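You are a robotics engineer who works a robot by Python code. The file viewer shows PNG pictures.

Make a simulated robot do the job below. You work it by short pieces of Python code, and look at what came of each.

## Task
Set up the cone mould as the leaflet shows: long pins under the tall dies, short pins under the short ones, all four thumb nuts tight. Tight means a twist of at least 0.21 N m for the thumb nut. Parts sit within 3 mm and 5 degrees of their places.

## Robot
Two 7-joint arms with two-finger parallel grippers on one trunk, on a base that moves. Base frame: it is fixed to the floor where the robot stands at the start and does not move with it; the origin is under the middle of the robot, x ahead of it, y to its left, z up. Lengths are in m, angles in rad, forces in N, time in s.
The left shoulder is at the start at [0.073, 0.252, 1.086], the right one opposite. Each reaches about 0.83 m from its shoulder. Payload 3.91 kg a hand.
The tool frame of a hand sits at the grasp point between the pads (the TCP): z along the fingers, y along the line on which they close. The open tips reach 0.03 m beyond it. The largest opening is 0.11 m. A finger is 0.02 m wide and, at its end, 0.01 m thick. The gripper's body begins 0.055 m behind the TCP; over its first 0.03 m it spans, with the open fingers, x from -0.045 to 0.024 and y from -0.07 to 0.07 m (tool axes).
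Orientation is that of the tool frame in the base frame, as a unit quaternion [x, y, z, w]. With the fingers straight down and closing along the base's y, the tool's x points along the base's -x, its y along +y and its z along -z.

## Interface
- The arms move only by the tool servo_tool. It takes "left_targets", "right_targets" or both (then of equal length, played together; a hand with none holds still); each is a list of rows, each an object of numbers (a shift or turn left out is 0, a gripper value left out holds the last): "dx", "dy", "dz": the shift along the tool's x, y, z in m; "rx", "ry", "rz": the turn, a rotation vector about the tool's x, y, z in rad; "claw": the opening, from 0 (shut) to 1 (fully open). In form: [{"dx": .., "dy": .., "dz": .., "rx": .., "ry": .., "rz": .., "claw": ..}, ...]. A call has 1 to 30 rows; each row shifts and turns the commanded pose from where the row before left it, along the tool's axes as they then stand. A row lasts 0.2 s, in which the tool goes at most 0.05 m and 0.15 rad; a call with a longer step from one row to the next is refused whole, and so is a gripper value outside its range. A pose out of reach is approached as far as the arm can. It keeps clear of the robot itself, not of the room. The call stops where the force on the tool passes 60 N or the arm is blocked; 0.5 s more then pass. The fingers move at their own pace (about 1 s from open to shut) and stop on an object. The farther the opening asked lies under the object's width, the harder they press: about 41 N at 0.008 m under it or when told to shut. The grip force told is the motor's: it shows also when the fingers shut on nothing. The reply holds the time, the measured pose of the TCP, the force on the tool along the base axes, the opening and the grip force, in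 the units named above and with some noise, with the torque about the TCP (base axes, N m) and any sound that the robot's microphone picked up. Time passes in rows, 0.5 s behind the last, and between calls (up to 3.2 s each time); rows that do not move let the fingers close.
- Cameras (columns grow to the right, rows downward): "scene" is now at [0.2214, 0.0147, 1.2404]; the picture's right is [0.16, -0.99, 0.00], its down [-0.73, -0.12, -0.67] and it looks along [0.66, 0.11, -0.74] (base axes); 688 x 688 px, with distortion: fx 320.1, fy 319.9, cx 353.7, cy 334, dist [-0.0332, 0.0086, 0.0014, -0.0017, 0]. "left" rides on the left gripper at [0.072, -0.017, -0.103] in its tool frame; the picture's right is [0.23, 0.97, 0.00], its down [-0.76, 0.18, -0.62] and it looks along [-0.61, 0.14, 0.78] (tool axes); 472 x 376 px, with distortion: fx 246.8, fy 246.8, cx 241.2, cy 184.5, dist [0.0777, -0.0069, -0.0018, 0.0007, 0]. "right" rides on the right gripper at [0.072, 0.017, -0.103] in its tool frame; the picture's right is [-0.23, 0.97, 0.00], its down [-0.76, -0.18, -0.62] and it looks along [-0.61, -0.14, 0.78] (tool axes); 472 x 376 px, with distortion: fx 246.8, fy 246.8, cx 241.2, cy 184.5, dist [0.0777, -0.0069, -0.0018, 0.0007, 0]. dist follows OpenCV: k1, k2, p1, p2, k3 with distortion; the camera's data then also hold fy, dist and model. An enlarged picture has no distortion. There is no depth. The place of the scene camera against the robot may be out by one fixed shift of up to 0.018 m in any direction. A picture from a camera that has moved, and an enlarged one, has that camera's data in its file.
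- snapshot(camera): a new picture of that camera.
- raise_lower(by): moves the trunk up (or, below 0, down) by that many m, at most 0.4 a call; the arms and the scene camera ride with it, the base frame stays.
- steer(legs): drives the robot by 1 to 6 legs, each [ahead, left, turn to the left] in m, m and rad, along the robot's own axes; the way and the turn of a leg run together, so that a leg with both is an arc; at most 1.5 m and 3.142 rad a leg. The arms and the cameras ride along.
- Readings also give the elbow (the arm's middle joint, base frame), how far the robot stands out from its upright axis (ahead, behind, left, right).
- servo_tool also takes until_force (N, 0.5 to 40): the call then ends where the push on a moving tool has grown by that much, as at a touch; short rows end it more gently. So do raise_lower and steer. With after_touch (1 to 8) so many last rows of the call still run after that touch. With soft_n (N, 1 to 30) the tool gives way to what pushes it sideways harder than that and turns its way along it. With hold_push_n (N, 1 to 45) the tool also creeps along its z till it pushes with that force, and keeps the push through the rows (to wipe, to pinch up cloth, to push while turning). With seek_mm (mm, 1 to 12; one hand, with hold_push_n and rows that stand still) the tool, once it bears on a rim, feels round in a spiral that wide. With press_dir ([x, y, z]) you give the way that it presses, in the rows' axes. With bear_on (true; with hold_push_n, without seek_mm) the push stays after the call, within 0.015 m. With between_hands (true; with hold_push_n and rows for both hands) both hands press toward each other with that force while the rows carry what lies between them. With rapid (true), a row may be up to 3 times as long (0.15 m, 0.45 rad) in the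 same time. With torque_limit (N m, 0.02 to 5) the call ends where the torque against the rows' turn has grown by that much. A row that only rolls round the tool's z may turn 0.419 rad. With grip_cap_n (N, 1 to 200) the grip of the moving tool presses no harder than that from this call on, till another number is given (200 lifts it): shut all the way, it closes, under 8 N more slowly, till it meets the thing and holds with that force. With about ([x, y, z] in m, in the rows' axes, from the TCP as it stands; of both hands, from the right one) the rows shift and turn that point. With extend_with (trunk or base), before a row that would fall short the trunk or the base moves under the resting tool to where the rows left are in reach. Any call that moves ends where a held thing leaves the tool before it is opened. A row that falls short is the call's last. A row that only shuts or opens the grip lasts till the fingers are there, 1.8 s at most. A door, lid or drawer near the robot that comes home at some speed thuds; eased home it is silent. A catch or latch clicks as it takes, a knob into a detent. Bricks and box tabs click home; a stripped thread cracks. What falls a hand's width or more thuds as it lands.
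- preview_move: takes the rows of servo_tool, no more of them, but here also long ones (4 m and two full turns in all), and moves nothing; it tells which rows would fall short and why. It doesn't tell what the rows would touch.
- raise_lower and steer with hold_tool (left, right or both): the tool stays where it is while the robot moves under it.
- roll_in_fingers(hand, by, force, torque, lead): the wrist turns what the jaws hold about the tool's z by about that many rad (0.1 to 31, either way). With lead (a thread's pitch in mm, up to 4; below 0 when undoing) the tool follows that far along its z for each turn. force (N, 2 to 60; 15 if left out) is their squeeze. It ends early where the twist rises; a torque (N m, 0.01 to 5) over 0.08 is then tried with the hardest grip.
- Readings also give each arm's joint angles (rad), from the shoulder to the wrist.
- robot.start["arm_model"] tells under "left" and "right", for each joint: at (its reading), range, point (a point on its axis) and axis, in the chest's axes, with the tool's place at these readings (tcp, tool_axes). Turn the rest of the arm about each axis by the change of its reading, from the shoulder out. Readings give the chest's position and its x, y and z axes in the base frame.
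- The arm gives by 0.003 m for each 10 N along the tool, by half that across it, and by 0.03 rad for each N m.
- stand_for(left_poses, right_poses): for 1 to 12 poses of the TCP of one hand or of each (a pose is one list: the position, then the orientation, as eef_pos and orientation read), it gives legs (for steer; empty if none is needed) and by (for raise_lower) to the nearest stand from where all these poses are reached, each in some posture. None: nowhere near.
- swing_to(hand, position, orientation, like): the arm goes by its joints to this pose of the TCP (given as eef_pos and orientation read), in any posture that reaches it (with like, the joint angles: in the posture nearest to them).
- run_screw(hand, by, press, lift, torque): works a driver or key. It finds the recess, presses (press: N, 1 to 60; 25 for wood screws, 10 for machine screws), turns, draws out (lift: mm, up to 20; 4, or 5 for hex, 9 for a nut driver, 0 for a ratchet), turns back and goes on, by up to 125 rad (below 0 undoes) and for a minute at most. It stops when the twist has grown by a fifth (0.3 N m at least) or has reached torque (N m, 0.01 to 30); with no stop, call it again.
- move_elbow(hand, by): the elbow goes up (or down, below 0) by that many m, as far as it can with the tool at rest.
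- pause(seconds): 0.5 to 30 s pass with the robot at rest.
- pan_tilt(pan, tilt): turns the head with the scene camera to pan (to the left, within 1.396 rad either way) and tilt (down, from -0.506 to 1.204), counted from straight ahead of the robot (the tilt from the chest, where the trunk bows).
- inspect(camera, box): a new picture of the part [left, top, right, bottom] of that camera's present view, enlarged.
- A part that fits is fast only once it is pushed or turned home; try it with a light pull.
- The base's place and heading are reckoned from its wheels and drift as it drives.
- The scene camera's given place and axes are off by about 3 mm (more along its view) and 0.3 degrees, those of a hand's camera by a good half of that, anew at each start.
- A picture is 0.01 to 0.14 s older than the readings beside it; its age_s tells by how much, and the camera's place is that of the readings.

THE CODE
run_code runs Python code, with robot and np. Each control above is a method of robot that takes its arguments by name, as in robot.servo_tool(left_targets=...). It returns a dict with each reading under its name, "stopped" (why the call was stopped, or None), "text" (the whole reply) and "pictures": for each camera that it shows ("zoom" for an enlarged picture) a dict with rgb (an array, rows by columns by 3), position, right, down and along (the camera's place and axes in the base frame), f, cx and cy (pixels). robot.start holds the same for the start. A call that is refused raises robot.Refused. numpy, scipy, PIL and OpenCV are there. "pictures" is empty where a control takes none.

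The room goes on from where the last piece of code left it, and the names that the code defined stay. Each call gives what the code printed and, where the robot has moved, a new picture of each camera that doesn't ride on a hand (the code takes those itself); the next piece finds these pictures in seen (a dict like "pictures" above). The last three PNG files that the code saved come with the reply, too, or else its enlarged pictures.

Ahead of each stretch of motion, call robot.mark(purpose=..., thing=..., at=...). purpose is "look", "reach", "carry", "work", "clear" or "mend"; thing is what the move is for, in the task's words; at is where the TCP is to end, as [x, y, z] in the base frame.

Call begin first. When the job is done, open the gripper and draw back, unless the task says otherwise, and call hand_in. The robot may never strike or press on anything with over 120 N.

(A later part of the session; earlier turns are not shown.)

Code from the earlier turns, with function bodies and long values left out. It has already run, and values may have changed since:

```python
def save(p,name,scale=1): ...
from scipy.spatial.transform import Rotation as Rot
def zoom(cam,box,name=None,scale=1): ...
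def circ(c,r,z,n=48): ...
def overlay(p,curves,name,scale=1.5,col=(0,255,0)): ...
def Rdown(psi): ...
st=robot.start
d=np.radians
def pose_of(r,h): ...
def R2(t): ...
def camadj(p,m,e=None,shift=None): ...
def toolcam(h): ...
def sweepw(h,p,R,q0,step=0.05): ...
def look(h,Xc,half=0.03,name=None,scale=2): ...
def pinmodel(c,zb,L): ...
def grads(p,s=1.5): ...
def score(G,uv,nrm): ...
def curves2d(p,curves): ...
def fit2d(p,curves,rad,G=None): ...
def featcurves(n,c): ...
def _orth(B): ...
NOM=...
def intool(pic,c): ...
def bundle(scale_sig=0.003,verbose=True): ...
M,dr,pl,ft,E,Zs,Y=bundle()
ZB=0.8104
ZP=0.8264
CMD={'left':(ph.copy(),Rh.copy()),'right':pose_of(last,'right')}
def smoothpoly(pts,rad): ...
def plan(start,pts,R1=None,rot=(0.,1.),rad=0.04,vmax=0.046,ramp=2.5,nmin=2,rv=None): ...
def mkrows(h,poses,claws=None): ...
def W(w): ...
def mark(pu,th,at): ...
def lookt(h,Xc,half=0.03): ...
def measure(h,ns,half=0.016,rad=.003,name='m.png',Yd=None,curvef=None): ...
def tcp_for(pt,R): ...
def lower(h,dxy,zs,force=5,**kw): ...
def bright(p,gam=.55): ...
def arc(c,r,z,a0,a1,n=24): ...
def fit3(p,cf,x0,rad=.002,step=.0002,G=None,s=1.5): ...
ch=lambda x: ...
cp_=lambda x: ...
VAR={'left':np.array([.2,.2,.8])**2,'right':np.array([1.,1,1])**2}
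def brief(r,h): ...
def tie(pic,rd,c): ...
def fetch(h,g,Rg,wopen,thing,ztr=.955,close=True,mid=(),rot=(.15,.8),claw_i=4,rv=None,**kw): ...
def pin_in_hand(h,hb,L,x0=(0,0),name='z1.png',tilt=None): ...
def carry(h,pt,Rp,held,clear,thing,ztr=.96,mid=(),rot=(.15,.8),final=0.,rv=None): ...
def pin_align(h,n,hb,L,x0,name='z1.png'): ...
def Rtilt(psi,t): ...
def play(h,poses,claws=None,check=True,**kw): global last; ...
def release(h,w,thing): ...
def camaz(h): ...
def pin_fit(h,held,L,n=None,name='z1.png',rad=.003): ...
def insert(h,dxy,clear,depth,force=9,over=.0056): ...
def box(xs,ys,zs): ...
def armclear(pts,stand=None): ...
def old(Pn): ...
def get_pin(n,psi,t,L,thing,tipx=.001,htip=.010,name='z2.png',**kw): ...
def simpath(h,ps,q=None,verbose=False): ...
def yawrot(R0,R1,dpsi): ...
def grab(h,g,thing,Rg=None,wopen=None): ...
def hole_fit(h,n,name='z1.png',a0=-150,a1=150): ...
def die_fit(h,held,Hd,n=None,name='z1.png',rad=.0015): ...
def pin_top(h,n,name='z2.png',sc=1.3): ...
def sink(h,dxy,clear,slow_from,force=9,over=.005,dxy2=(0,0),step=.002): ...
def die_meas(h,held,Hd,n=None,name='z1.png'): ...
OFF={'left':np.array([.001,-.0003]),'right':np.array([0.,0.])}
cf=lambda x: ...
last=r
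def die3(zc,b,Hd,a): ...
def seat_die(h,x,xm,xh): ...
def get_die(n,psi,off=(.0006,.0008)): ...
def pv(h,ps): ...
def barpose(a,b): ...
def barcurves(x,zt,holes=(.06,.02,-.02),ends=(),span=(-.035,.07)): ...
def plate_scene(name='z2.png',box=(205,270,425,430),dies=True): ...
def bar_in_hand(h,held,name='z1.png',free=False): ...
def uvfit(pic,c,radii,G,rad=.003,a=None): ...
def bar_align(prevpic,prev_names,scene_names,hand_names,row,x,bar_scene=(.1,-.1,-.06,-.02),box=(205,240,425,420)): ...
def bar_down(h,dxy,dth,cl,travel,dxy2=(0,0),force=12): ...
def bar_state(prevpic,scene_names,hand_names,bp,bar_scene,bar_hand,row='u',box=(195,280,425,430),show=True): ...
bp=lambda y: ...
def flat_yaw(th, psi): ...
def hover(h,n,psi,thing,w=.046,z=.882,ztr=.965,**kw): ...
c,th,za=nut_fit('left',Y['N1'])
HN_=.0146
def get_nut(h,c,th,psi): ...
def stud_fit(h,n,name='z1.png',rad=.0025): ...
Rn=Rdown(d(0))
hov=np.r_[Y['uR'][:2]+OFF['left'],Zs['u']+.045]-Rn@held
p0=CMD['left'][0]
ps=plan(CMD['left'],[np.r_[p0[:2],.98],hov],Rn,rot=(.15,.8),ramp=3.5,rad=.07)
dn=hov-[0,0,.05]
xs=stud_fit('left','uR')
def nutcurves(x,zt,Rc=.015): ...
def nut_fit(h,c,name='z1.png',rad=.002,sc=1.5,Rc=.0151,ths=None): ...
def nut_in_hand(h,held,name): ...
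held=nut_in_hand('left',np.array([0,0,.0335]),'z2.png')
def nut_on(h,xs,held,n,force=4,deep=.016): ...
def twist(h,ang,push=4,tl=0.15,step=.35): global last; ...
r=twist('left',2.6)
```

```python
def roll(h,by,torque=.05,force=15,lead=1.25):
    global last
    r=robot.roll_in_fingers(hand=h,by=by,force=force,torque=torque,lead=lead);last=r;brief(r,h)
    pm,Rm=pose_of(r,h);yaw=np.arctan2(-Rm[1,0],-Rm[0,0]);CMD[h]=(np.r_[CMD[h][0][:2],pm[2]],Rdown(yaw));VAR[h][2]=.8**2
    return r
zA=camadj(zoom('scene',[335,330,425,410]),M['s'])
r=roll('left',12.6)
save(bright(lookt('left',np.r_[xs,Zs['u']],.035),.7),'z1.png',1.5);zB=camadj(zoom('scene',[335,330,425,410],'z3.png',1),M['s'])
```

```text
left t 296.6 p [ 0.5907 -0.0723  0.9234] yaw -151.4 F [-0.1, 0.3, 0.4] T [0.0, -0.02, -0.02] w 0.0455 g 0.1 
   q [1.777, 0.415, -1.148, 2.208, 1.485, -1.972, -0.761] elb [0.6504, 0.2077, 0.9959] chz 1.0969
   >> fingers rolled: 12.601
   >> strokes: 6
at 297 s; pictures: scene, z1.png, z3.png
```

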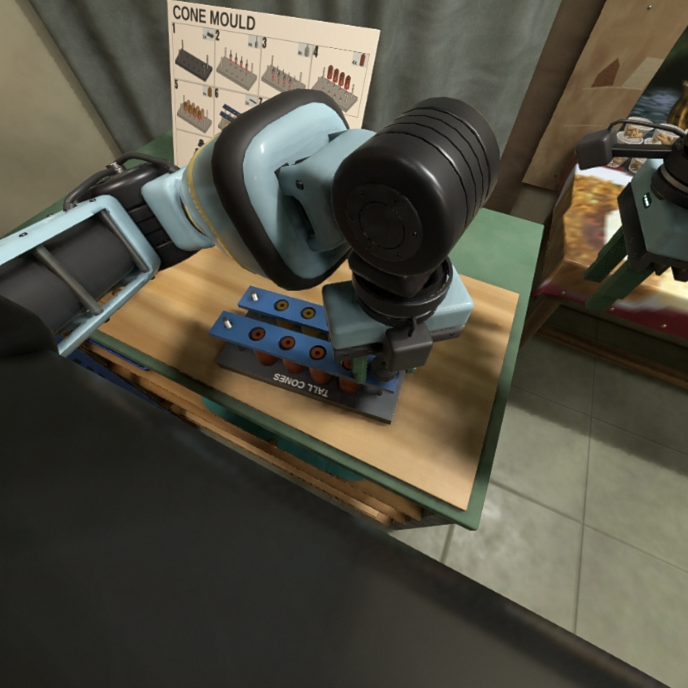

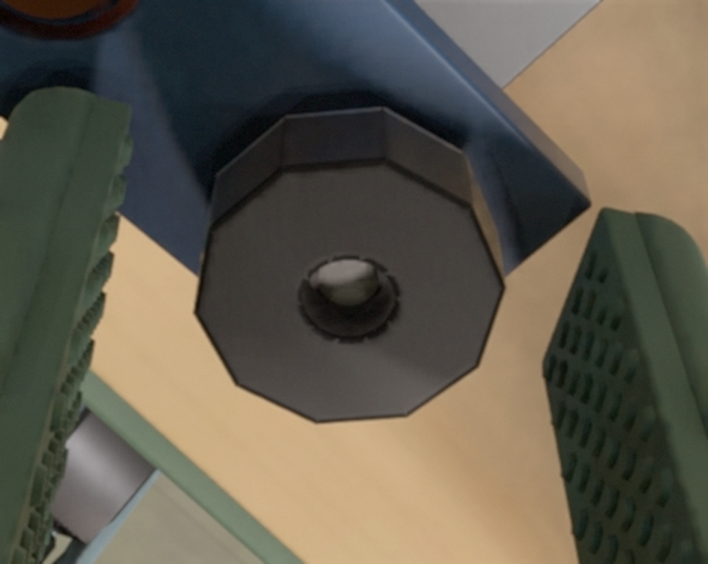

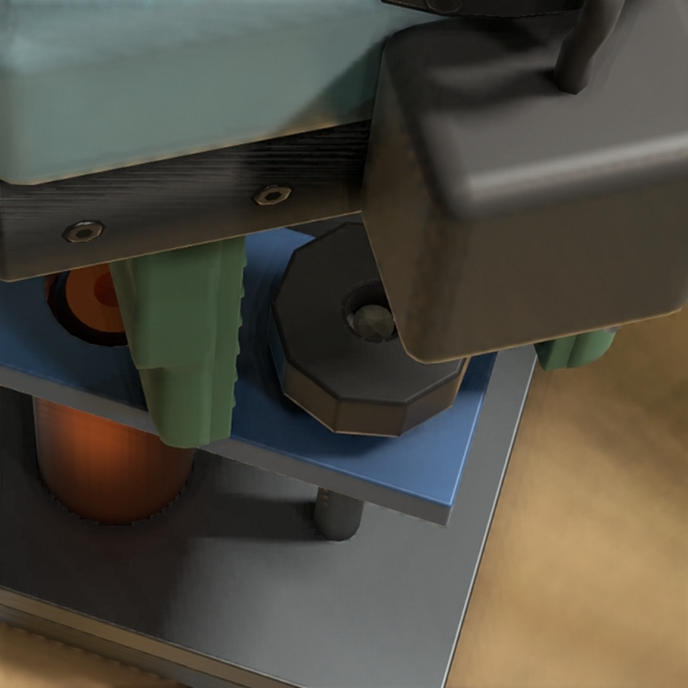

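```python
def nut_gap(h,n,guess=.003,name='z1.png'):
    p,R=CMD[h];zt=Y[n][2]+guess;a=camaz(h);za=lookt(h,np.r_[p[:2],zt],.024);G=grads(za,1.5)
    x,s=max((fit3(za,lambda x:nutcurves(x,zt,.0151),[*p[:2],t/100],rad=.002,step=.0004,G=G) for t in np.linspace(0,np.pi/5,9,endpoint=False)),key=lambda a:a[1])
    G2=grads(za,1.2);ds=np.arange(-.002,.0065,.0001);sc=[score(G2,*curves2d(za,[arc(x,.0029,zt-dd,a+75,a+285,40)])) for dd in ds]
    dd=ds[int(np.argmax(sc))];print('nut centre - tool',((x[:2]-p[:2])*1000).round(2),'stud top below nut top %.1f mm'%(dd*1000),round(max(sc),2))
    overlay(bright(za,.55),nutcurves(x,zt,.0151)[1:]+[arc(x,.0029,zt-dd,a+75,a+285,40)],name,1.6);return dd
nut_gap('left','uR');print(last['left_eef_pos'][2]-.0335-(ZP+.059))
```

```text
nut centre - tool [-0.85 -0.61] stud top below nut top 3.8 mm 0.49
0.0045000000000000595
at 297 s; pictures: z1.png
```

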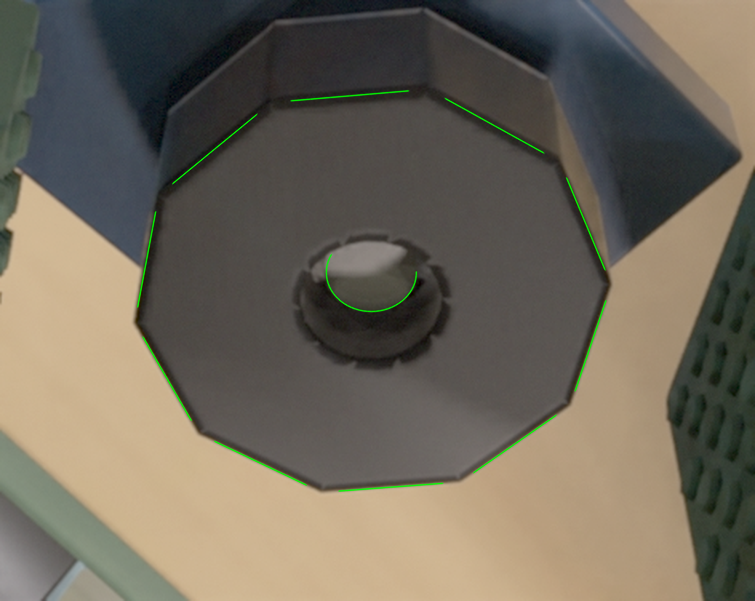

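```python
mark('work','thumb nut',CMD['left'][0]-[0,0,.003])
r=roll('left',14.7)
nut_gap('left','uR',.001);print(last['left_eef_pos'][2]-.0335-(ZP+.059))
zoom('scene',[205,275,425,430],'z3.png',1.5);
```

```text
left t 363.4 p [ 0.5893 -0.0716  0.9226] yaw -157.2 F [0.5, -0.3, -0.5] T [-0.01, 0.01, 0.01] w 0.0455 g 0.0 
   q [1.763, 0.417, -1.14, 2.215, 1.475, -1.972, -0.864] elb [0.6487, 0.206, 0.9916] chz 1.0969
   >> fingers rolled: 13.718
   >> strokes: 7
nut centre - tool [-0.13 -0.12] stud top below nut top 0.7 mm 0.75
0.0037000000000000366
at 363 s; pictures: scene, z1.png, z3.png
```

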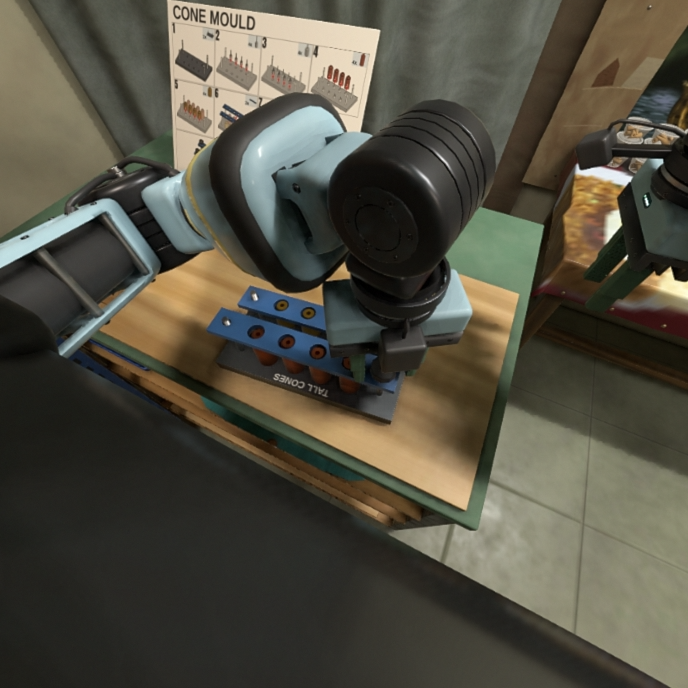

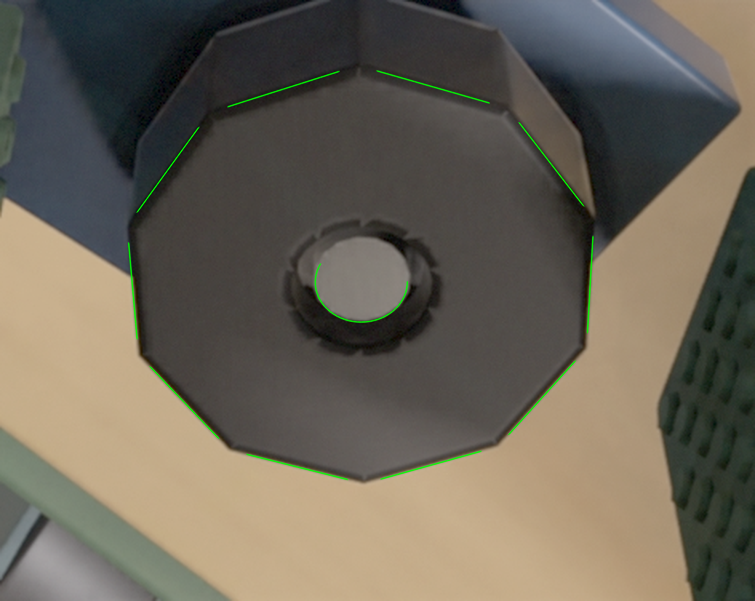

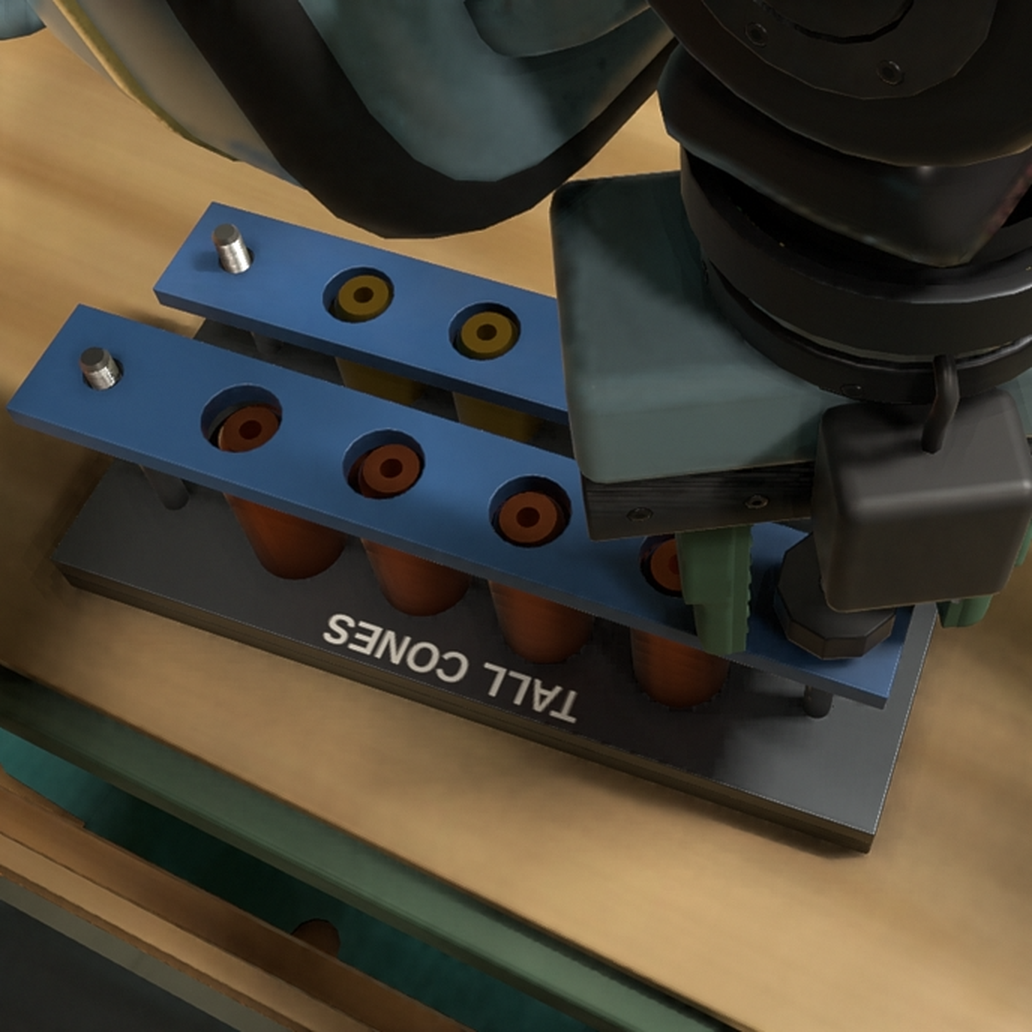

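```python
print(last['stopped'],[k for k in last if k not in st],last['text'][-260:])
def nut_angle(h,zt):
    p,R=CMD[h];za=lookt(h,np.r_[p[:2],zt],.024);G=grads(za,1.5)
    x,s=max((fit3(za,lambda x:nutcurves(x,zt,.0151),[*p[:2],t/100],rad=.002,step=.0004,G=G) for t in np.linspace(0,np.pi/5,9,endpoint=False)),key=lambda a:a[1]);return x[2]*100,x[:2]
def yaw_of(h): R=CMD[h][1];return np.arctan2(-R[1,0],-R[0,0])
th,_c=nut_angle('left',Zs['u']+.001);y0=yaw_of('left');y1=flat_yaw(th,y0-1.0);print(np.degrees([y0,y1]))
pre=y0-y1
rows=[dict(rz=pre/3,claw=W(.038))]+[dict(rz=pre/3)]*2+[dict(),dict(claw=0.)]
w=np.r_[.5,np.ones(11),.5];w=w/w.sum()
rows+=[dict(rz=float(-4.6*a),dz=float(-.0009*a)) for a in w]+[dict(),dict(claw=W(.042))]
print(robot.preview_move(left_targets=rows)['text'])
mark('mend','thumb nut',CMD['left'][0]+[0,0,.001])
r=robot.servo_tool(left_targets=rows);last=r;brief(r,'left')
CMD['left']=(CMD['left'][0]+[0,0,.0009],Rdown(y1+4.6))
nut_gap('left','uR',.0015)
zoom('scene',[205,275,425,430],'z3.png',1.5);
```

```text
None ['left_mean force', 'right_mean force', 'stops so far', 'fingers rolled', 'strokes'] , -0.168]
stands out: [0.608, 0.306, 0.432, 0.441]
chest position: [0.2722, -0.0937, 1.0969]
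chest axes: [[0.8473, -0.1448, -0.511], [0.1685, 0.9857, 0.0], [0.5037, -0.0861, 0.8596]]
head pan, tilt: [0.45, 1.0]
stops so far: 1
fingers rolled: 13.718
strokes: 7
[-157.1568 -215.0532]
every row is in reach
left t 368.1 p [ 0.5884 -0.0703  0.9228] yaw 48.7 F [-0.1, -0.5, 0.0] T [0.0, -0.02, 0.02] w 0.0416 g 0.0 
   q [1.977, 0.482, -1.36, 2.217, 1.567, -1.751, 2.74] elb [0.6568, 0.2249, 1.0544] chz 1.0981
nut centre - tool [1.46 0.44] stud top below nut top 1.6 mm 0.65
at 368 s; pictures: scene, z1.png, z3.png
```

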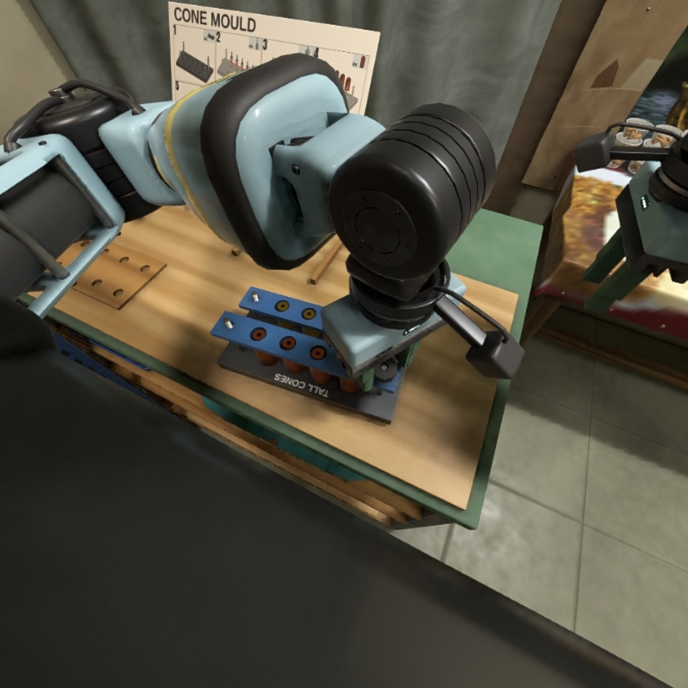

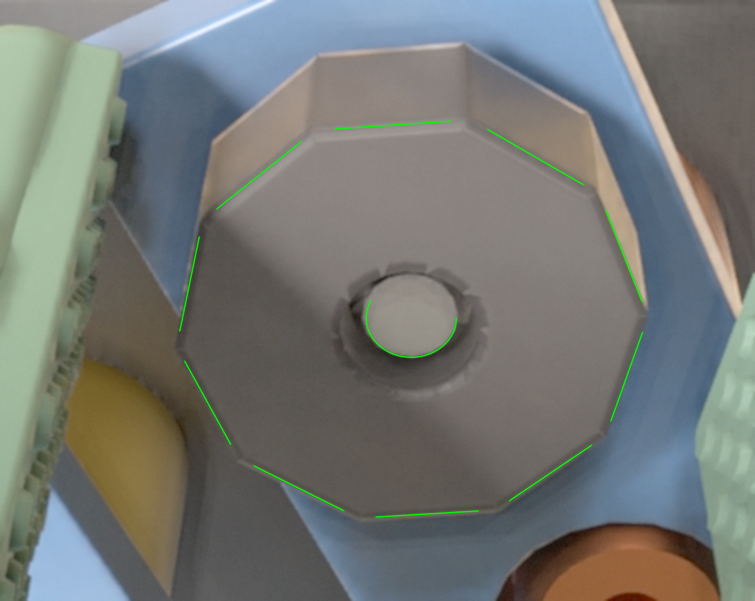

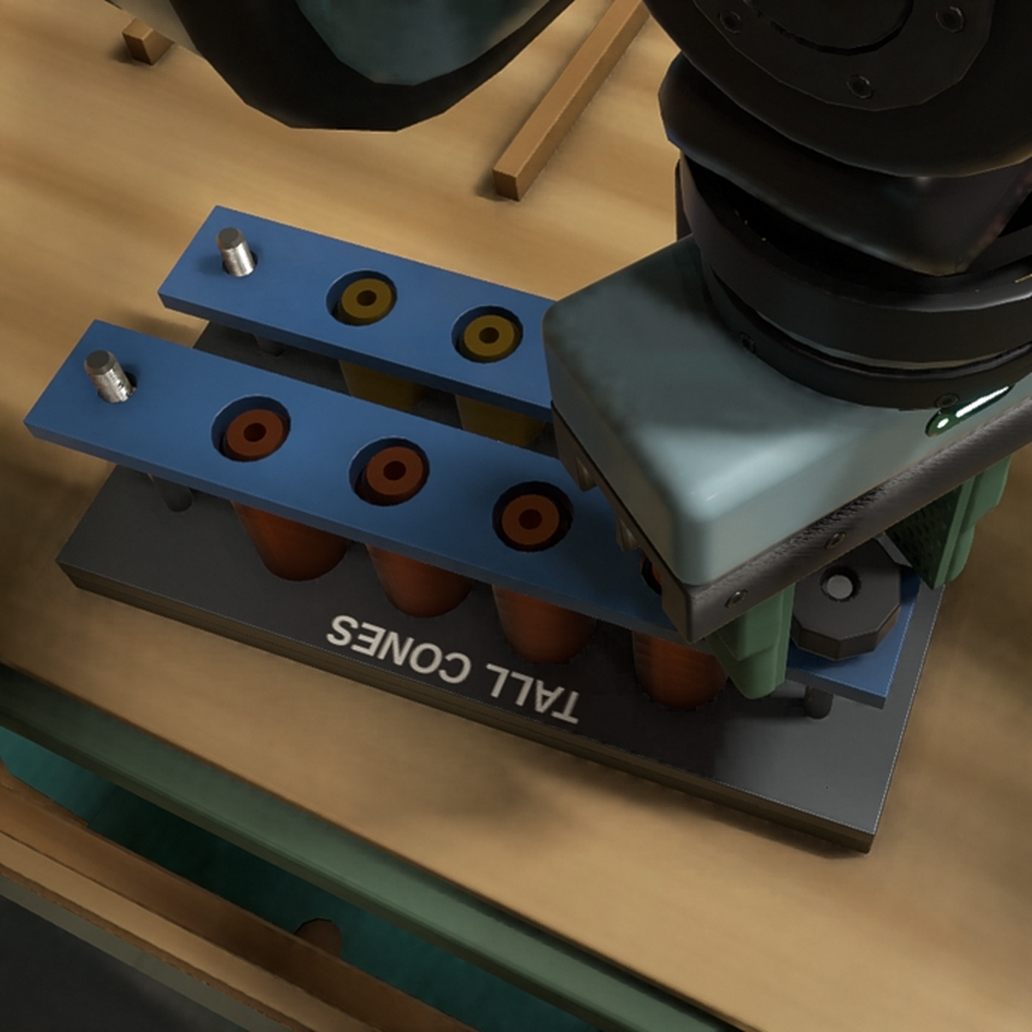

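```python
CMD['left']=(CMD['left'][0],Rdown(y1+4.6));VAR['left'][:2]=.5**2
r=hover('left','N2',-5,'thumb nut',ztr=.965)
c,th,za=nut_fit('left',Y['N2'],name='z3.png',sc=1.2)
held=get_nut('left',c,th,-5)
def to_stud(h,n,psi,held,turn,ztr=None):
    Rn=Rdown(d(psi));hov=np.r_[Y[n][:2]+OFF[h],Y[n][2]+.045]-Rn@held;p0=CMD[h][0];ztr=ztr or max(hov[2]+.002,.955)
    pts=[np.r_[p0[:2],ztr]]+([np.r_[hov[:2],ztr]] if ztr>hov[2]+.008 else [])+[hov]
    ps=plan(CMD[h],pts,Rn,rot=(.15,.85),ramp=3.5,rad=.06)
    dn=hov-[0,0,.055];t=robot.preview_move(**{h+'_targets':mkrows(h,ps+[(dn,Rn)]+[(dn,Rdown(d(psi)-a)) for a in np.linspace(0,turn,8)[1:]])})['text'];print(t)
    return ps,dn,'every row' in t
for psi in (60,45,20,0):
    ps,dn,ok=to_stud('left','uL',psi,held,5.03 if psi>30 else 3.77)
```

```text
left t 371.8 p [0.8886 0.383  0.8784] yaw -4.9 F [-0.4, -0.1, 0.2] T [0.03, -0.04, 0.06] w 0.0458 g 0.1 
   q [1.944, 0.986, -1.321, 0.895, 1.442, -1.602, -0.021] elb [0.5798, 0.3736, 1.0611] chz 1.0987
   rows 17 meas-cmd mm [-0.4  0.9 -3.6] mrad [-12.1  -1.5   1.2]
nut off [2.81 0.88] corner angle 9.3 0.44
left t 373.6 p [0.8901 0.3823 0.8404] yaw 9.6 F [0.5, -0.1, -0.5] T [-0.02, 0.01, 0.0] w 0.0289 g 41.7 
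   q [1.868, 0.967, -1.302, 0.864, 1.435, -1.532, 0.216] elb [0.5794, 0.3733, 1.0438] chz 1.0987
   rows 7 meas-cmd mm [-0.3 -1.2 -3.5] mrad [-9.6 -4.8  5.4]
nut off [0.54 0.35] corner angle -170.9 0.45
nut in tool [-0.59  0.26 33.5 ]
every row is in reach
every row is in reach
every row is in reach
every row is in reach
at 374 s; pictures: scene, z3.png, z2.png
```

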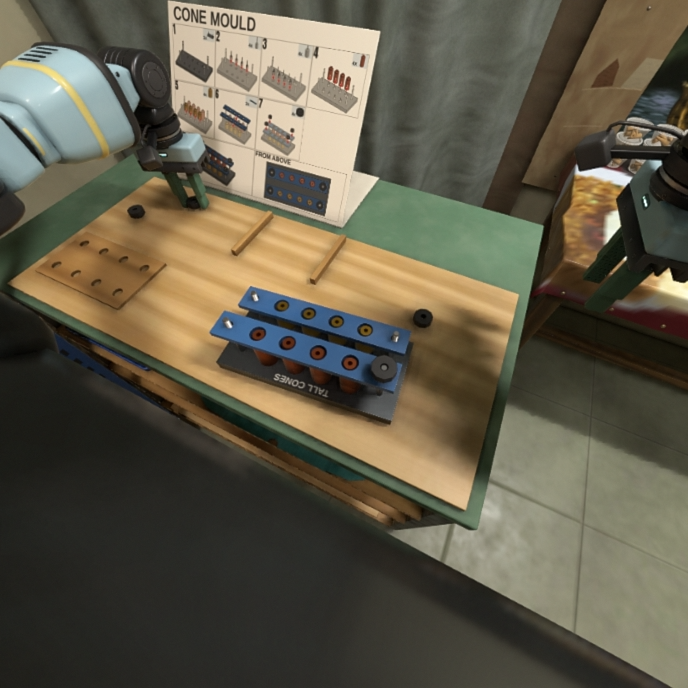

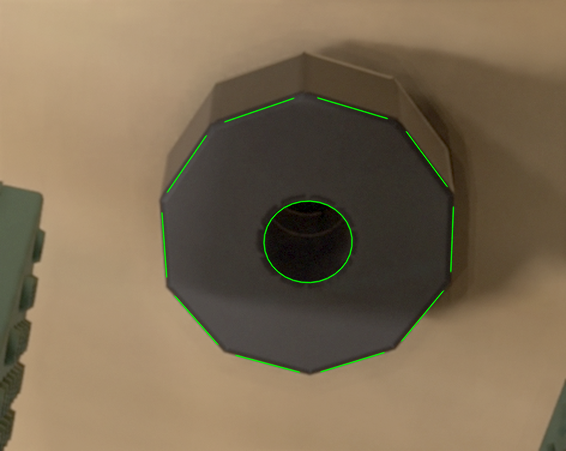

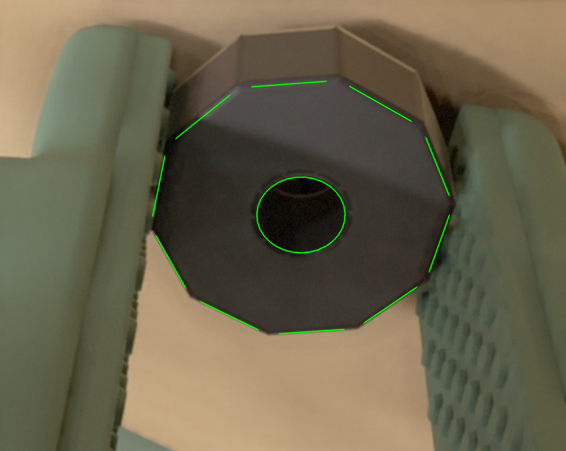

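```python
def Rread(h):
    pic=robot.snapshot(camera=h)['pictures'][h];Rc=np.array([pic['right'],pic['down'],pic['along']]).T@NOM[h[0]][1].T
    return _orth(Rc+pose_of(last,h)[1]),pic['position']-_orth(Rc)@NOM[h[0]][0]
Rm,pcam=Rread('left');print(CMD['left'][0],last['left_eef_pos'],pcam,Rot.from_matrix(Rm@CMD['left'][1].T).as_rotvec()*1000)
e1=Rdown(d(-5)).T@np.array([-12.1,-1.5,1.2]);e2=CMD['left'][1].T@Rot.from_matrix(Rm@CMD['left'][1].T).as_rotvec()*1000;print(e1,e2)
p,R=CMD['left'];za=lookt('left',p+R@[0,0,.019],.028);G=grads(za,1.2)
for Rc in(.0150,.0151):
    x,s=fit3(za,lambda x:nutcurves(x,x[3],Rc)[1:],[*(p+R@[-.0003,0,0])[:2],d(camaz('left'))/100,p[2]-.018],rad=.001,G=G);print(Rc,R.T@(np.r_[x[:2],x[3]]-p)*1000,s)
```

```text
[0.8903 0.3833 0.8428] [0.8901, 0.3823, 0.8404] [0.8899 0.3846 0.839 ] [-10.8232  -4.2561   4.7137]
[11.9232 -2.5489 -1.2   ] [11.3702 -2.4447 -4.7137]
0.015 [-0.1832  0.0705 18.2039] 0.5094374603108376
0.0151 [ 0.7554  0.113  17.0503] 0.5570798989361994
at 374 s; pictures: 547_zoom.png
```

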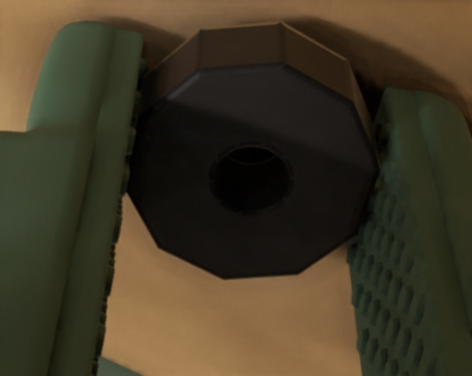

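```python
CMD['left']=(np.array([.8901,.3832,.8415]),CMD['left'][1]@Rot.from_rotvec([.0116,-.0025,-.003]).as_matrix());VAR['left'][:]=.6**2
held=np.array([.0007,.0001,.0317])
ps,dn,ok=to_stud('left','uL',50,held,5.03);assert ok
mark('carry','thumb nut',dn);r=play('left',ps)
held=nut_in_hand('left',held,'z2.png');xs=stud_fit('left','uL')
```

```text
every row is in reach
left t 377.1 p [0.6003 0.1292 0.9789] yaw 49.9 F [0.4, 0.3, 0.4] T [0.04, 0.0, -0.03] w 0.0287 g 41.0 
   q [2.112, 1.189, -1.241, 2.419, 1.827, -1.787, 2.3] elb [0.5327, 0.423, 1.0953] chz 1.0955
   rows 15 meas-cmd mm [-2.3  0.5  2.4] mrad [ 0.1  4.5 -1.7]
nut off [0.01 0.05] corner angle -129.5 0.49
nut in tool [ 0.65  0.12 31.7 ]
stud rel. Y [ 1.21 -0.12] 0.29
at 377 s; pictures: scene, z2.png, z1.png
```

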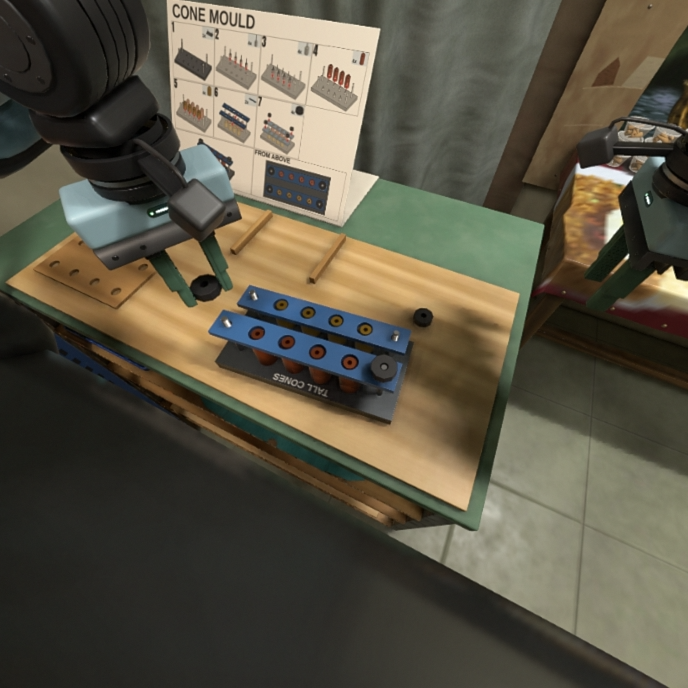

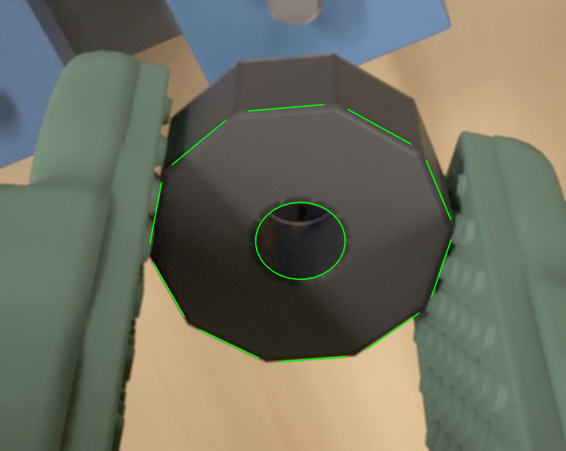

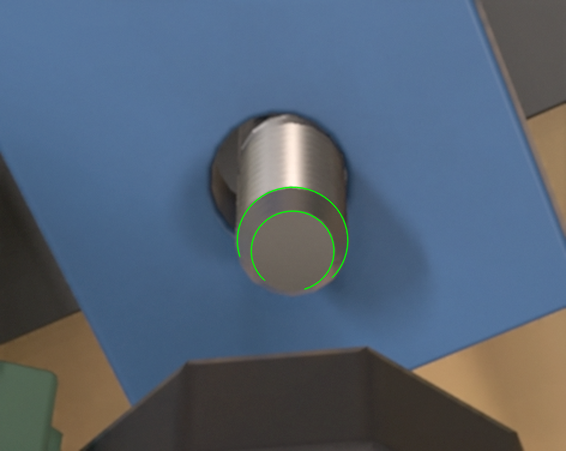

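```python
r=nut_on('left',xs,held,'uL')
assert (CMD['left'][0]+CMD['left'][1]@held)[2]<Zs['u']-.005
ST=8*np.pi/5
def prof(ang,step=.41):
    for n in range(1,40):
        t=np.arange(n)+.5;w=np.minimum(1,np.minimum(t,n-t)/.9);w=w/w.sum()*ang
        if np.abs(w).max()<=step: return w
def first_turn(h,held,ang=ST,push=4):
    global last
    p0,R0=CMD[h];mark('work','thumb nut',p0-[0,0,.005]);kw={}
    if np.hypot(*held[:2])>.0004: kw['about']=[float(held[0]),float(held[1]),0.]
    r=robot.servo_tool(**{h+'_targets':[dict(rz=float(a)) for a in prof(ang)]},torque_limit=.15,hold_push_n=push,**kw);last=r;brief(r,h)
    assert not r['stopped']
    R1=R0@Rot.from_rotvec([0,0,ang]).as_matrix();e=np.r_[held[:2],0] if kw else np.zeros(3)
    CMD[h]=(np.r_[(p0+R0@e-R1@e)[:2],r[h+'_eef_pos'][2]],R1);VAR[h][2]=.8**2
first_turn('left',held)
nut_gap('left','uL',.005)
```

```text
shift [0.5083 0.1691]
left t 381.6 p [0.6014 0.13   0.9234] yaw 49.9 F [0.7, -0.2, 1.3] T [0.01, -0.02, 0.0] w 0.0287 g 40.9 
   q [1.977, 1.215, -1.309, 2.456, 1.651, -1.693, 2.279] elb [0.5233, 0.4255, 1.0703] chz 1.0955
   >> stopped in row 20 (left hand): the force on the tool changed by as much as was asked; the commanded pose now lies on the row's line, as far along as the tool got
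   height left -8.1 mm
left t 385.6 p [0.6    0.1291 0.9216] yaw 121.7 F [-2.2, 0.0, 3.3] T [0.0, 0.01, 0.0] w 0.0287 g 41.0 
   q [1.752, 1.183, -1.063, 2.461, 1.625, -1.785, -2.742] elb [0.5277, 0.4211, 1.0498] chz 1.0955
nut centre - tool [ 0.36 -0.7 ] stud top below nut top 5.6 mm 0.61
at 386 s; pictures: scene, z1.png
```

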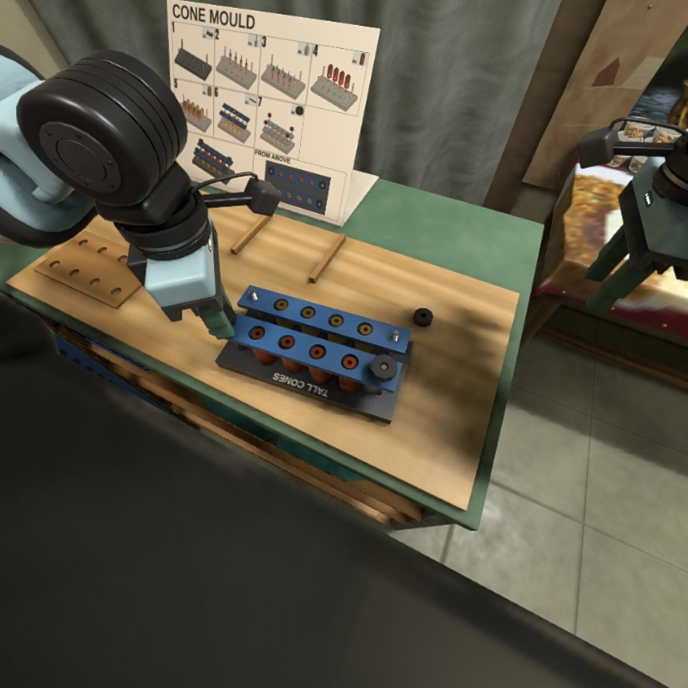

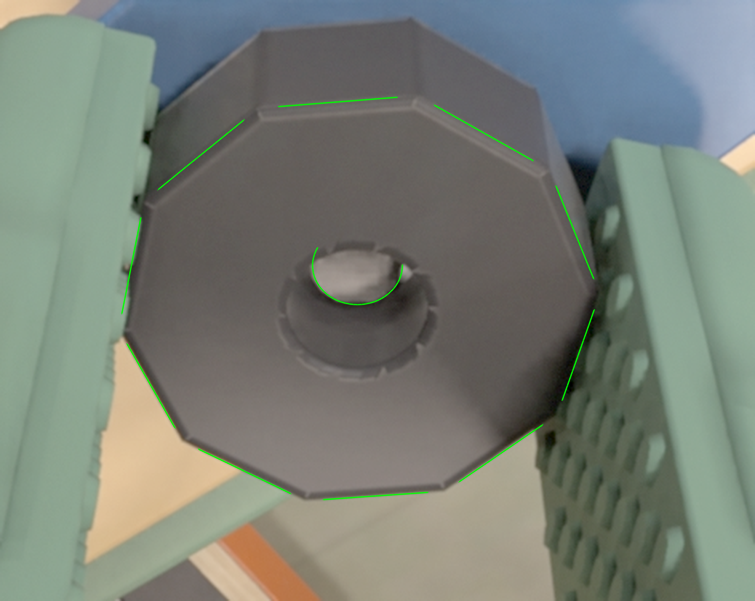

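```python
LEAD=.00125/(2*np.pi)
def cycle(h,ang=ST,back=ST,shift=(0,0,0),tl=.12):
    global last
    p0,R0=CMD[h];s=R0.T@np.array(shift,float)
    rows=[dict(claw=W(.040))]
    if np.any(s): rows+=[dict(dx=float(s[0]),dy=float(s[1]),dz=float(s[2]))]
    rows+=[dict(rz=float(-a)) for a in prof(back,.418)]+[dict(claw=0.)]+[dict(rz=float(a),dz=float(a*LEAD)) for a in prof(ang,.418)]
    assert len(rows)<=30,len(rows)
    r=robot.servo_tool(**{h+'_targets':rows},torque_limit=tl);last=r;brief(r,h)
    CMD[h]=(p0+shift-[0,0,ang*LEAD],R0@Rot.from_rotvec([0,0,ang-back]).as_matrix())
    if r['stopped']: CMD[h]=(CMD[h][0],Rread(h)[0])
    return r
print(len(prof(ST,.418)))
p,R=CMD['left'];sh=R@np.r_[held[:2],0]+[-.0002,0,.0022]
r=cycle('left',shift=sh)
if not r['stopped']: r=cycle('left')
if not r['stopped']: r=cycle('left')
nut_gap('left','uL',.0025)
```

```text
13
left t 392.6 p [0.6004 0.1297 0.9223] yaw 121.8 F [-0.7, -0.2, 0.5] T [-0.03, 0.0, 0.03] w 0.0287 g 40.9 
   q [1.724, 1.176, -1.047, 2.459, 1.613, -1.791, -2.738] elb [0.5289, 0.4187, 1.0459] chz 1.0975
left t 399.4 p [0.6    0.1295 0.9222] yaw 121.8 F [0.1, -0.2, -0.1] T [-0.03, 0.06, 0.03] w 0.0287 g 41.4 
   q [1.737, 1.178, -1.054, 2.459, 1.618, -1.789, -2.738] elb [0.529, 0.4215, 1.0448] chz 1.0954
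left t 406.3 p [0.6012 0.1285 0.92  ] yaw 121.8 F [-0.1, 0.7, 0.9] T [0.05, -0.04, 0.0] w 0.0287 g 41.0 
   q [1.751, 1.182, -1.068, 2.463, 1.616, -1.782, -2.735] elb [0.5276, 0.421, 1.0416] chz 1.095
nut centre - tool [-0.67  0.72] stud top below nut top 2.7 mm 0.7
at 406 s; pictures: scene, z1.png
```

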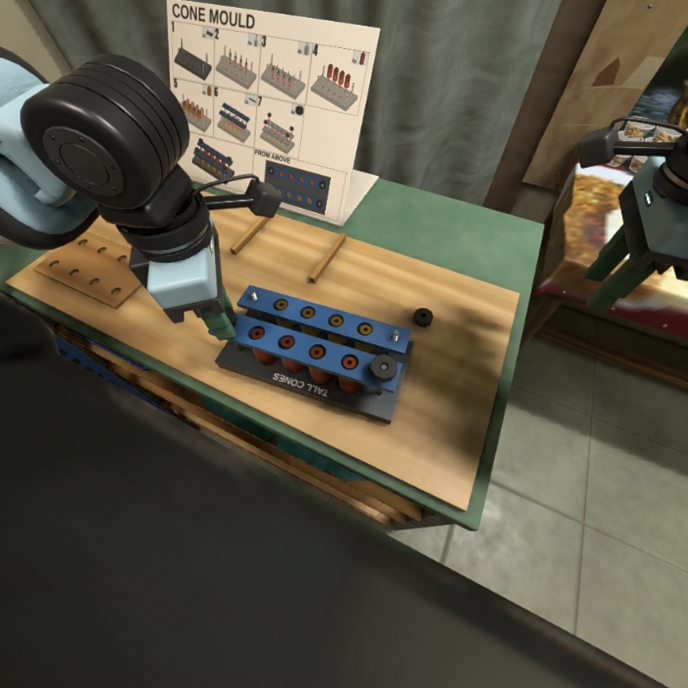

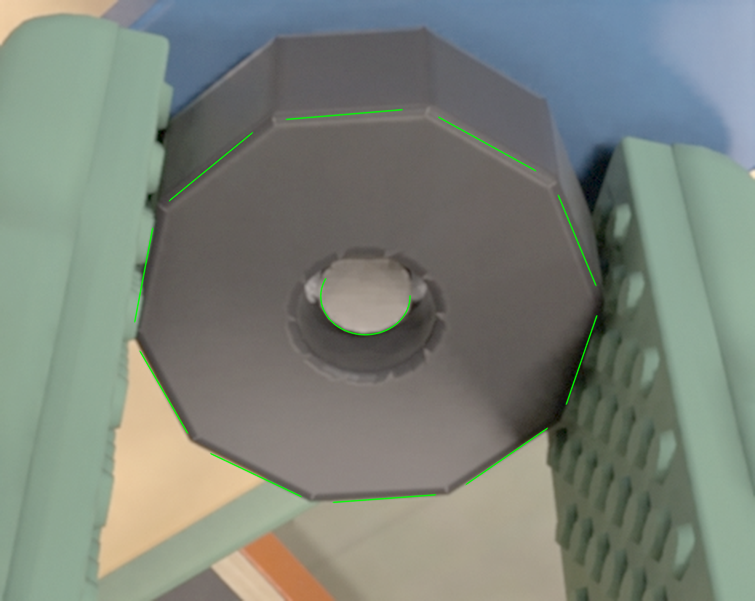

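```python
def roll(h,by,torque=.05,force=15,lead=1.25):
    global last
    r=robot.roll_in_fingers(hand=h,by=by,force=force,torque=torque,lead=lead);last=r;brief(r,h)
    Rm,pc=Rread(h);CMD[h]=(np.r_[CMD[h][0][:2],r[h+'_eef_pos'][2]*.65+pc[2]*.35],Rm);VAR[h][:]=np.array([.5,.5,.7])**2
    return r
mark('work','thumb nut',CMD['left'][0]-[0,0,.001])
r=roll('left',10,torque=.3);print(r['text'])
nut_gap('left','uL',.0015)
```

```text
left t 438.5 p [0.6012 0.1291 0.919 ] yaw 167.3 F [1.0, 0.7, 0.4] T [-0.01, 0.01, 0.0] w 0.0448 g 0.0 
   q [1.515, 1.11, -0.803, 2.461, 1.583, -1.906, -1.939] elb [0.5268, 0.4054, 1.0078] chz 1.095
   >> fingers rolled: 5.411
   >> strokes: 4
   >> stopped: the twist at the wrist rose to the torque asked for
time_s: 438.5
left_eef_pos: [0.6012, 0.1291, 0.919]
left_orientation: [0.994, -0.111, 0.0, 0.0]
left_contact_force: [1.0, 0.7, 0.4]
left_mean force: [0.06, 0.11, 0.2]
left_torque: [-0.01, 0.01, 0.0]
left_gripper_width: 0.0448
left_finger_force: 0.0
left_joint angles: [1.515, 1.11, -0.803, 2.461, 1.583, -1.906, -1.939]
left_elbow: [0.5268, 0.4054, 1.0078]
right_eef_pos: [0.7392, -0.2886, 0.9583]
right_orientation: [0.726, 0.688, 0.001, 0.0]
right_contact_force: [0.1, 0.5, 0.1]
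right_mean force: [0.21, -0.02, -0.01]
right_torque: [0.03, 0.0, 0.01]
right_gripper_width: 0.0366
right_finger_force: 0.1
right_joint angles: [2.164, 0.456, -1.456, 1.548, -1.524, 1.709, -0.586]
right_elbow: [0.5329, -0.5169, 1.1052]
trunk travel left (down, up): [-0.348, 0.166]
robot x, y, heading: [0.2177, -0.0841, -0.168]
stands out: [0.608, 0.307, 0.613, 0.441]
chest position: [0.2729, -0.0936, 1.095]
chest axes: [[0.8462, -0.1446, -0.5129], [0.1685, 0.9857, 0.0], [0.5056, -0.0864, 0.8584]]
head pan, tilt: [0.45, 1.0]
stops so far: 1
fingers rolled: 5.411
strokes: 4
stopped: the twist at the wrist rose to the torque asked for
nut centre - tool [0.06 0.14] stud top below nut top 1.4 mm 0.63
at 439 s; pictures: scene, z1.png
```

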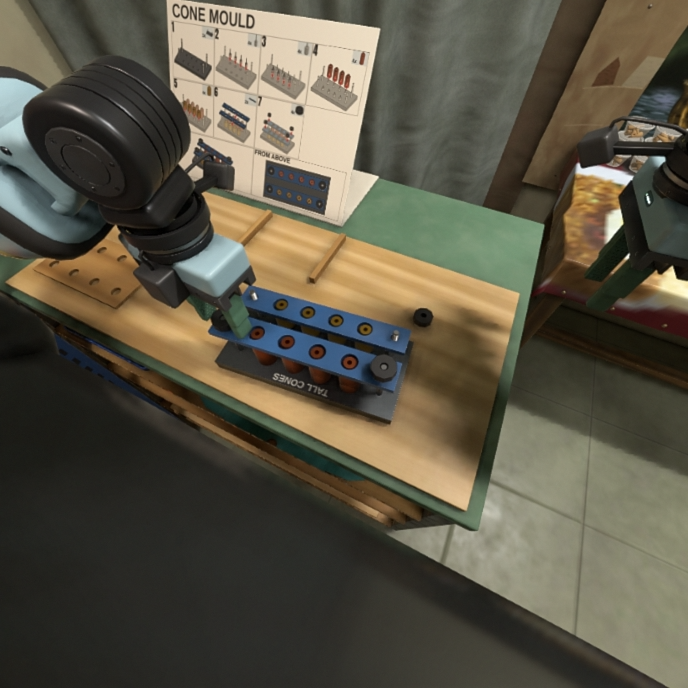

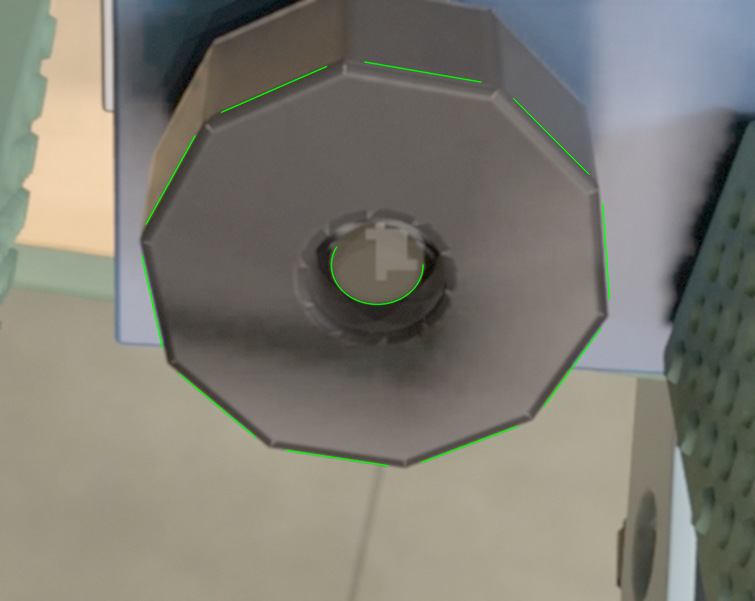

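```python
r=hover('left','N3',-50,'thumb nut',ztr=.965)
c,th,za=nut_fit('left',Y['N3'],name='z3.png',sc=1.2)
def nut_z(h,c):
    za=lookt(h,c,.028);G=grads(za,1.2);cc,th,_=nut_fit(h,c,name='tmp.png')
    x,s=fit3(za,lambda x:nutcurves(x,x[3],.0151)[1:],[*cc,th/100,c[2]],rad=.0004,G=G);print('free z: off',((np.r_[x[:2],x[3]]-c)*1000).round(2),round(s,2));return x
x=nut_z('left',Y['N3']);save(bright(za,.6),'z3.png',1)
```

```text
Traceback (most recent call last):
  File "code96", line 2, in <module>
    r=hover('left','N3',-50,'thumb nut',ztr=.965)
  File "code82", line 17, in hover
    return play(h,plan(CMD[h],[np.r_[p0[:2],max(ztr,p0[2]+.001)],np.r_[gh[:2],.945],gh],Rdown(d(psi)),rot=(.2,.85),ramp=3),{4:W(w)})
  File "code41", line 5, in play
    rows=mkrows(h,poses,claws);assert len(rows)<=30,len(rows)
                                      ^^^^^^^^^^^^^
AssertionError: 31
at 439 s; pictures: none, as the robot has not moved
```

```python
def hover(h,n,psi,thing,w=.046,z=.882,ztr=.965,rot=(.04,.92),at=None):
    p0=CMD[h][0];gh=np.r_[Y[n][:2]+OFF[h],z];mark('reach',thing,np.r_[gh[:2],ZB+.033] if at is None else at)
    return play(h,plan(CMD[h],[np.r_[p0[:2],max(ztr,p0[2]+.001)],np.r_[gh[:2],max(.945,z+.012)],gh],Rdown(d(psi)),rot=rot,ramp=3),{4:W(w)})
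r=hover('left','N3',-50,'thumb nut',ztr=.965)
c,th,za=nut_fit('left',Y['N3'],name='z3.png',sc=1.2)
def nut_z(h,c,cc,th):
    za=lookt(h,c,.028);G=grads(za,1.2)
    x,s=fit3(za,lambda x:nutcurves(x,x[3],.0151)[1:],[*cc,th/100,c[2]],rad=.0004,G=G);print('free z: off',((np.r_[x[:2],x[3]]-c)*1000).round(2),round(s,2));return x
x=nut_z('left',Y['N3'],c,th);Rm,pc=Rread('left');print(CMD['left'][0],pc,Rot.from_matrix(Rm@CMD['left'][1].T).as_rotvec()*1000)
```

```text
left t 443.8 p [0.8326 0.4783 0.8826] yaw -49.9 F [-0.3, -0.8, -0.4] T [0.0, 0.0, -0.02] w 0.0459 g 0.1 
   q [1.742, 1.152, -0.962, 0.934, 1.286, -1.702, -0.983] elb [0.535, 0.4128, 1.0425] chz 1.0937
   rows 24 meas-cmd mm [-0.6 -0.4  0.6] mrad [4.3 4.6 1.7]
nut off [-0.12 -0.09] corner angle 11.4 0.48
free z: off [ 0.47 -0.48 -1.75] 0.61
[0.8331 0.4786 0.8822] [0.8335 0.4808 0.8824] [2.9418 4.6792 2.1196]
at 444 s; pictures: scene, z3.png
```

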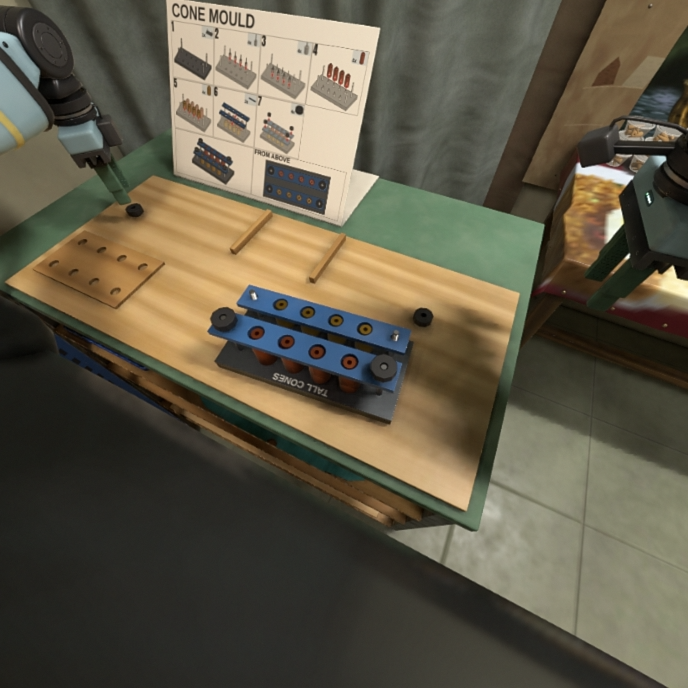

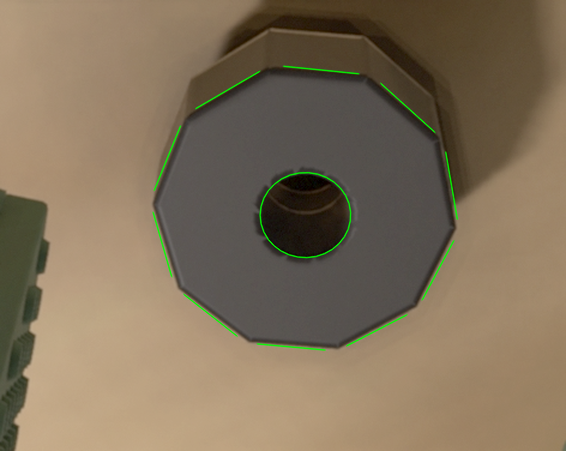

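```python
heldL=get_nut('left',c,th,-50)
Y['nuR']=np.r_[Y['uR'][:2],Zs['u']+.0015];OFF['right']=np.array([.001,0.])
r=hover('right','nuR',-70,'thumb nut',w=.042,z=.945,ztr=.962,at=np.r_[Y['uR'][:2],.9195])
c,th,za=nut_fit('right',Y['nuR'],name='z1.png',sc=1.3)
```

```text
left t 445.6 p [0.8322 0.4797 0.8438] yaw -60.8 F [0.2, 0.3, 0.0] T [-0.02, 0.03, -0.03] w 0.0289 g 40.9 
   q [1.656, 1.148, -0.963, 0.929, 1.309, -1.616, -1.171] elb [0.5329, 0.4151, 1.0288] chz 1.0937
   rows 6 meas-cmd mm [ 0.5  0.6 -0.1] mrad [ 2.   3.5 -2.4]
nut off [-0.23  0.04] corner angle 122.1 0.48
nut in tool [ 0.14 -0.18 33.5 ]
right t 447.9 p [ 0.5901 -0.0704  0.9453] yaw -69.8 F [1.6, 0.7, -0.3] T [-0.01, 0.05, -0.01] w 0.0427 g 0.0 
   q [2.149, 0.019, -1.464, 1.817, -1.504, 1.662, -0.29] elb [0.5793, -0.3786, 1.104] chz 1.0965
   rows 9 meas-cmd mm [-0.5  0.7  0.3] mrad [2.8 0.5 3.6]
nut off [ 1.4 -1.5] corner angle 12.5 0.52
at 448 s; pictures: scene, z2.png, z1.png
```

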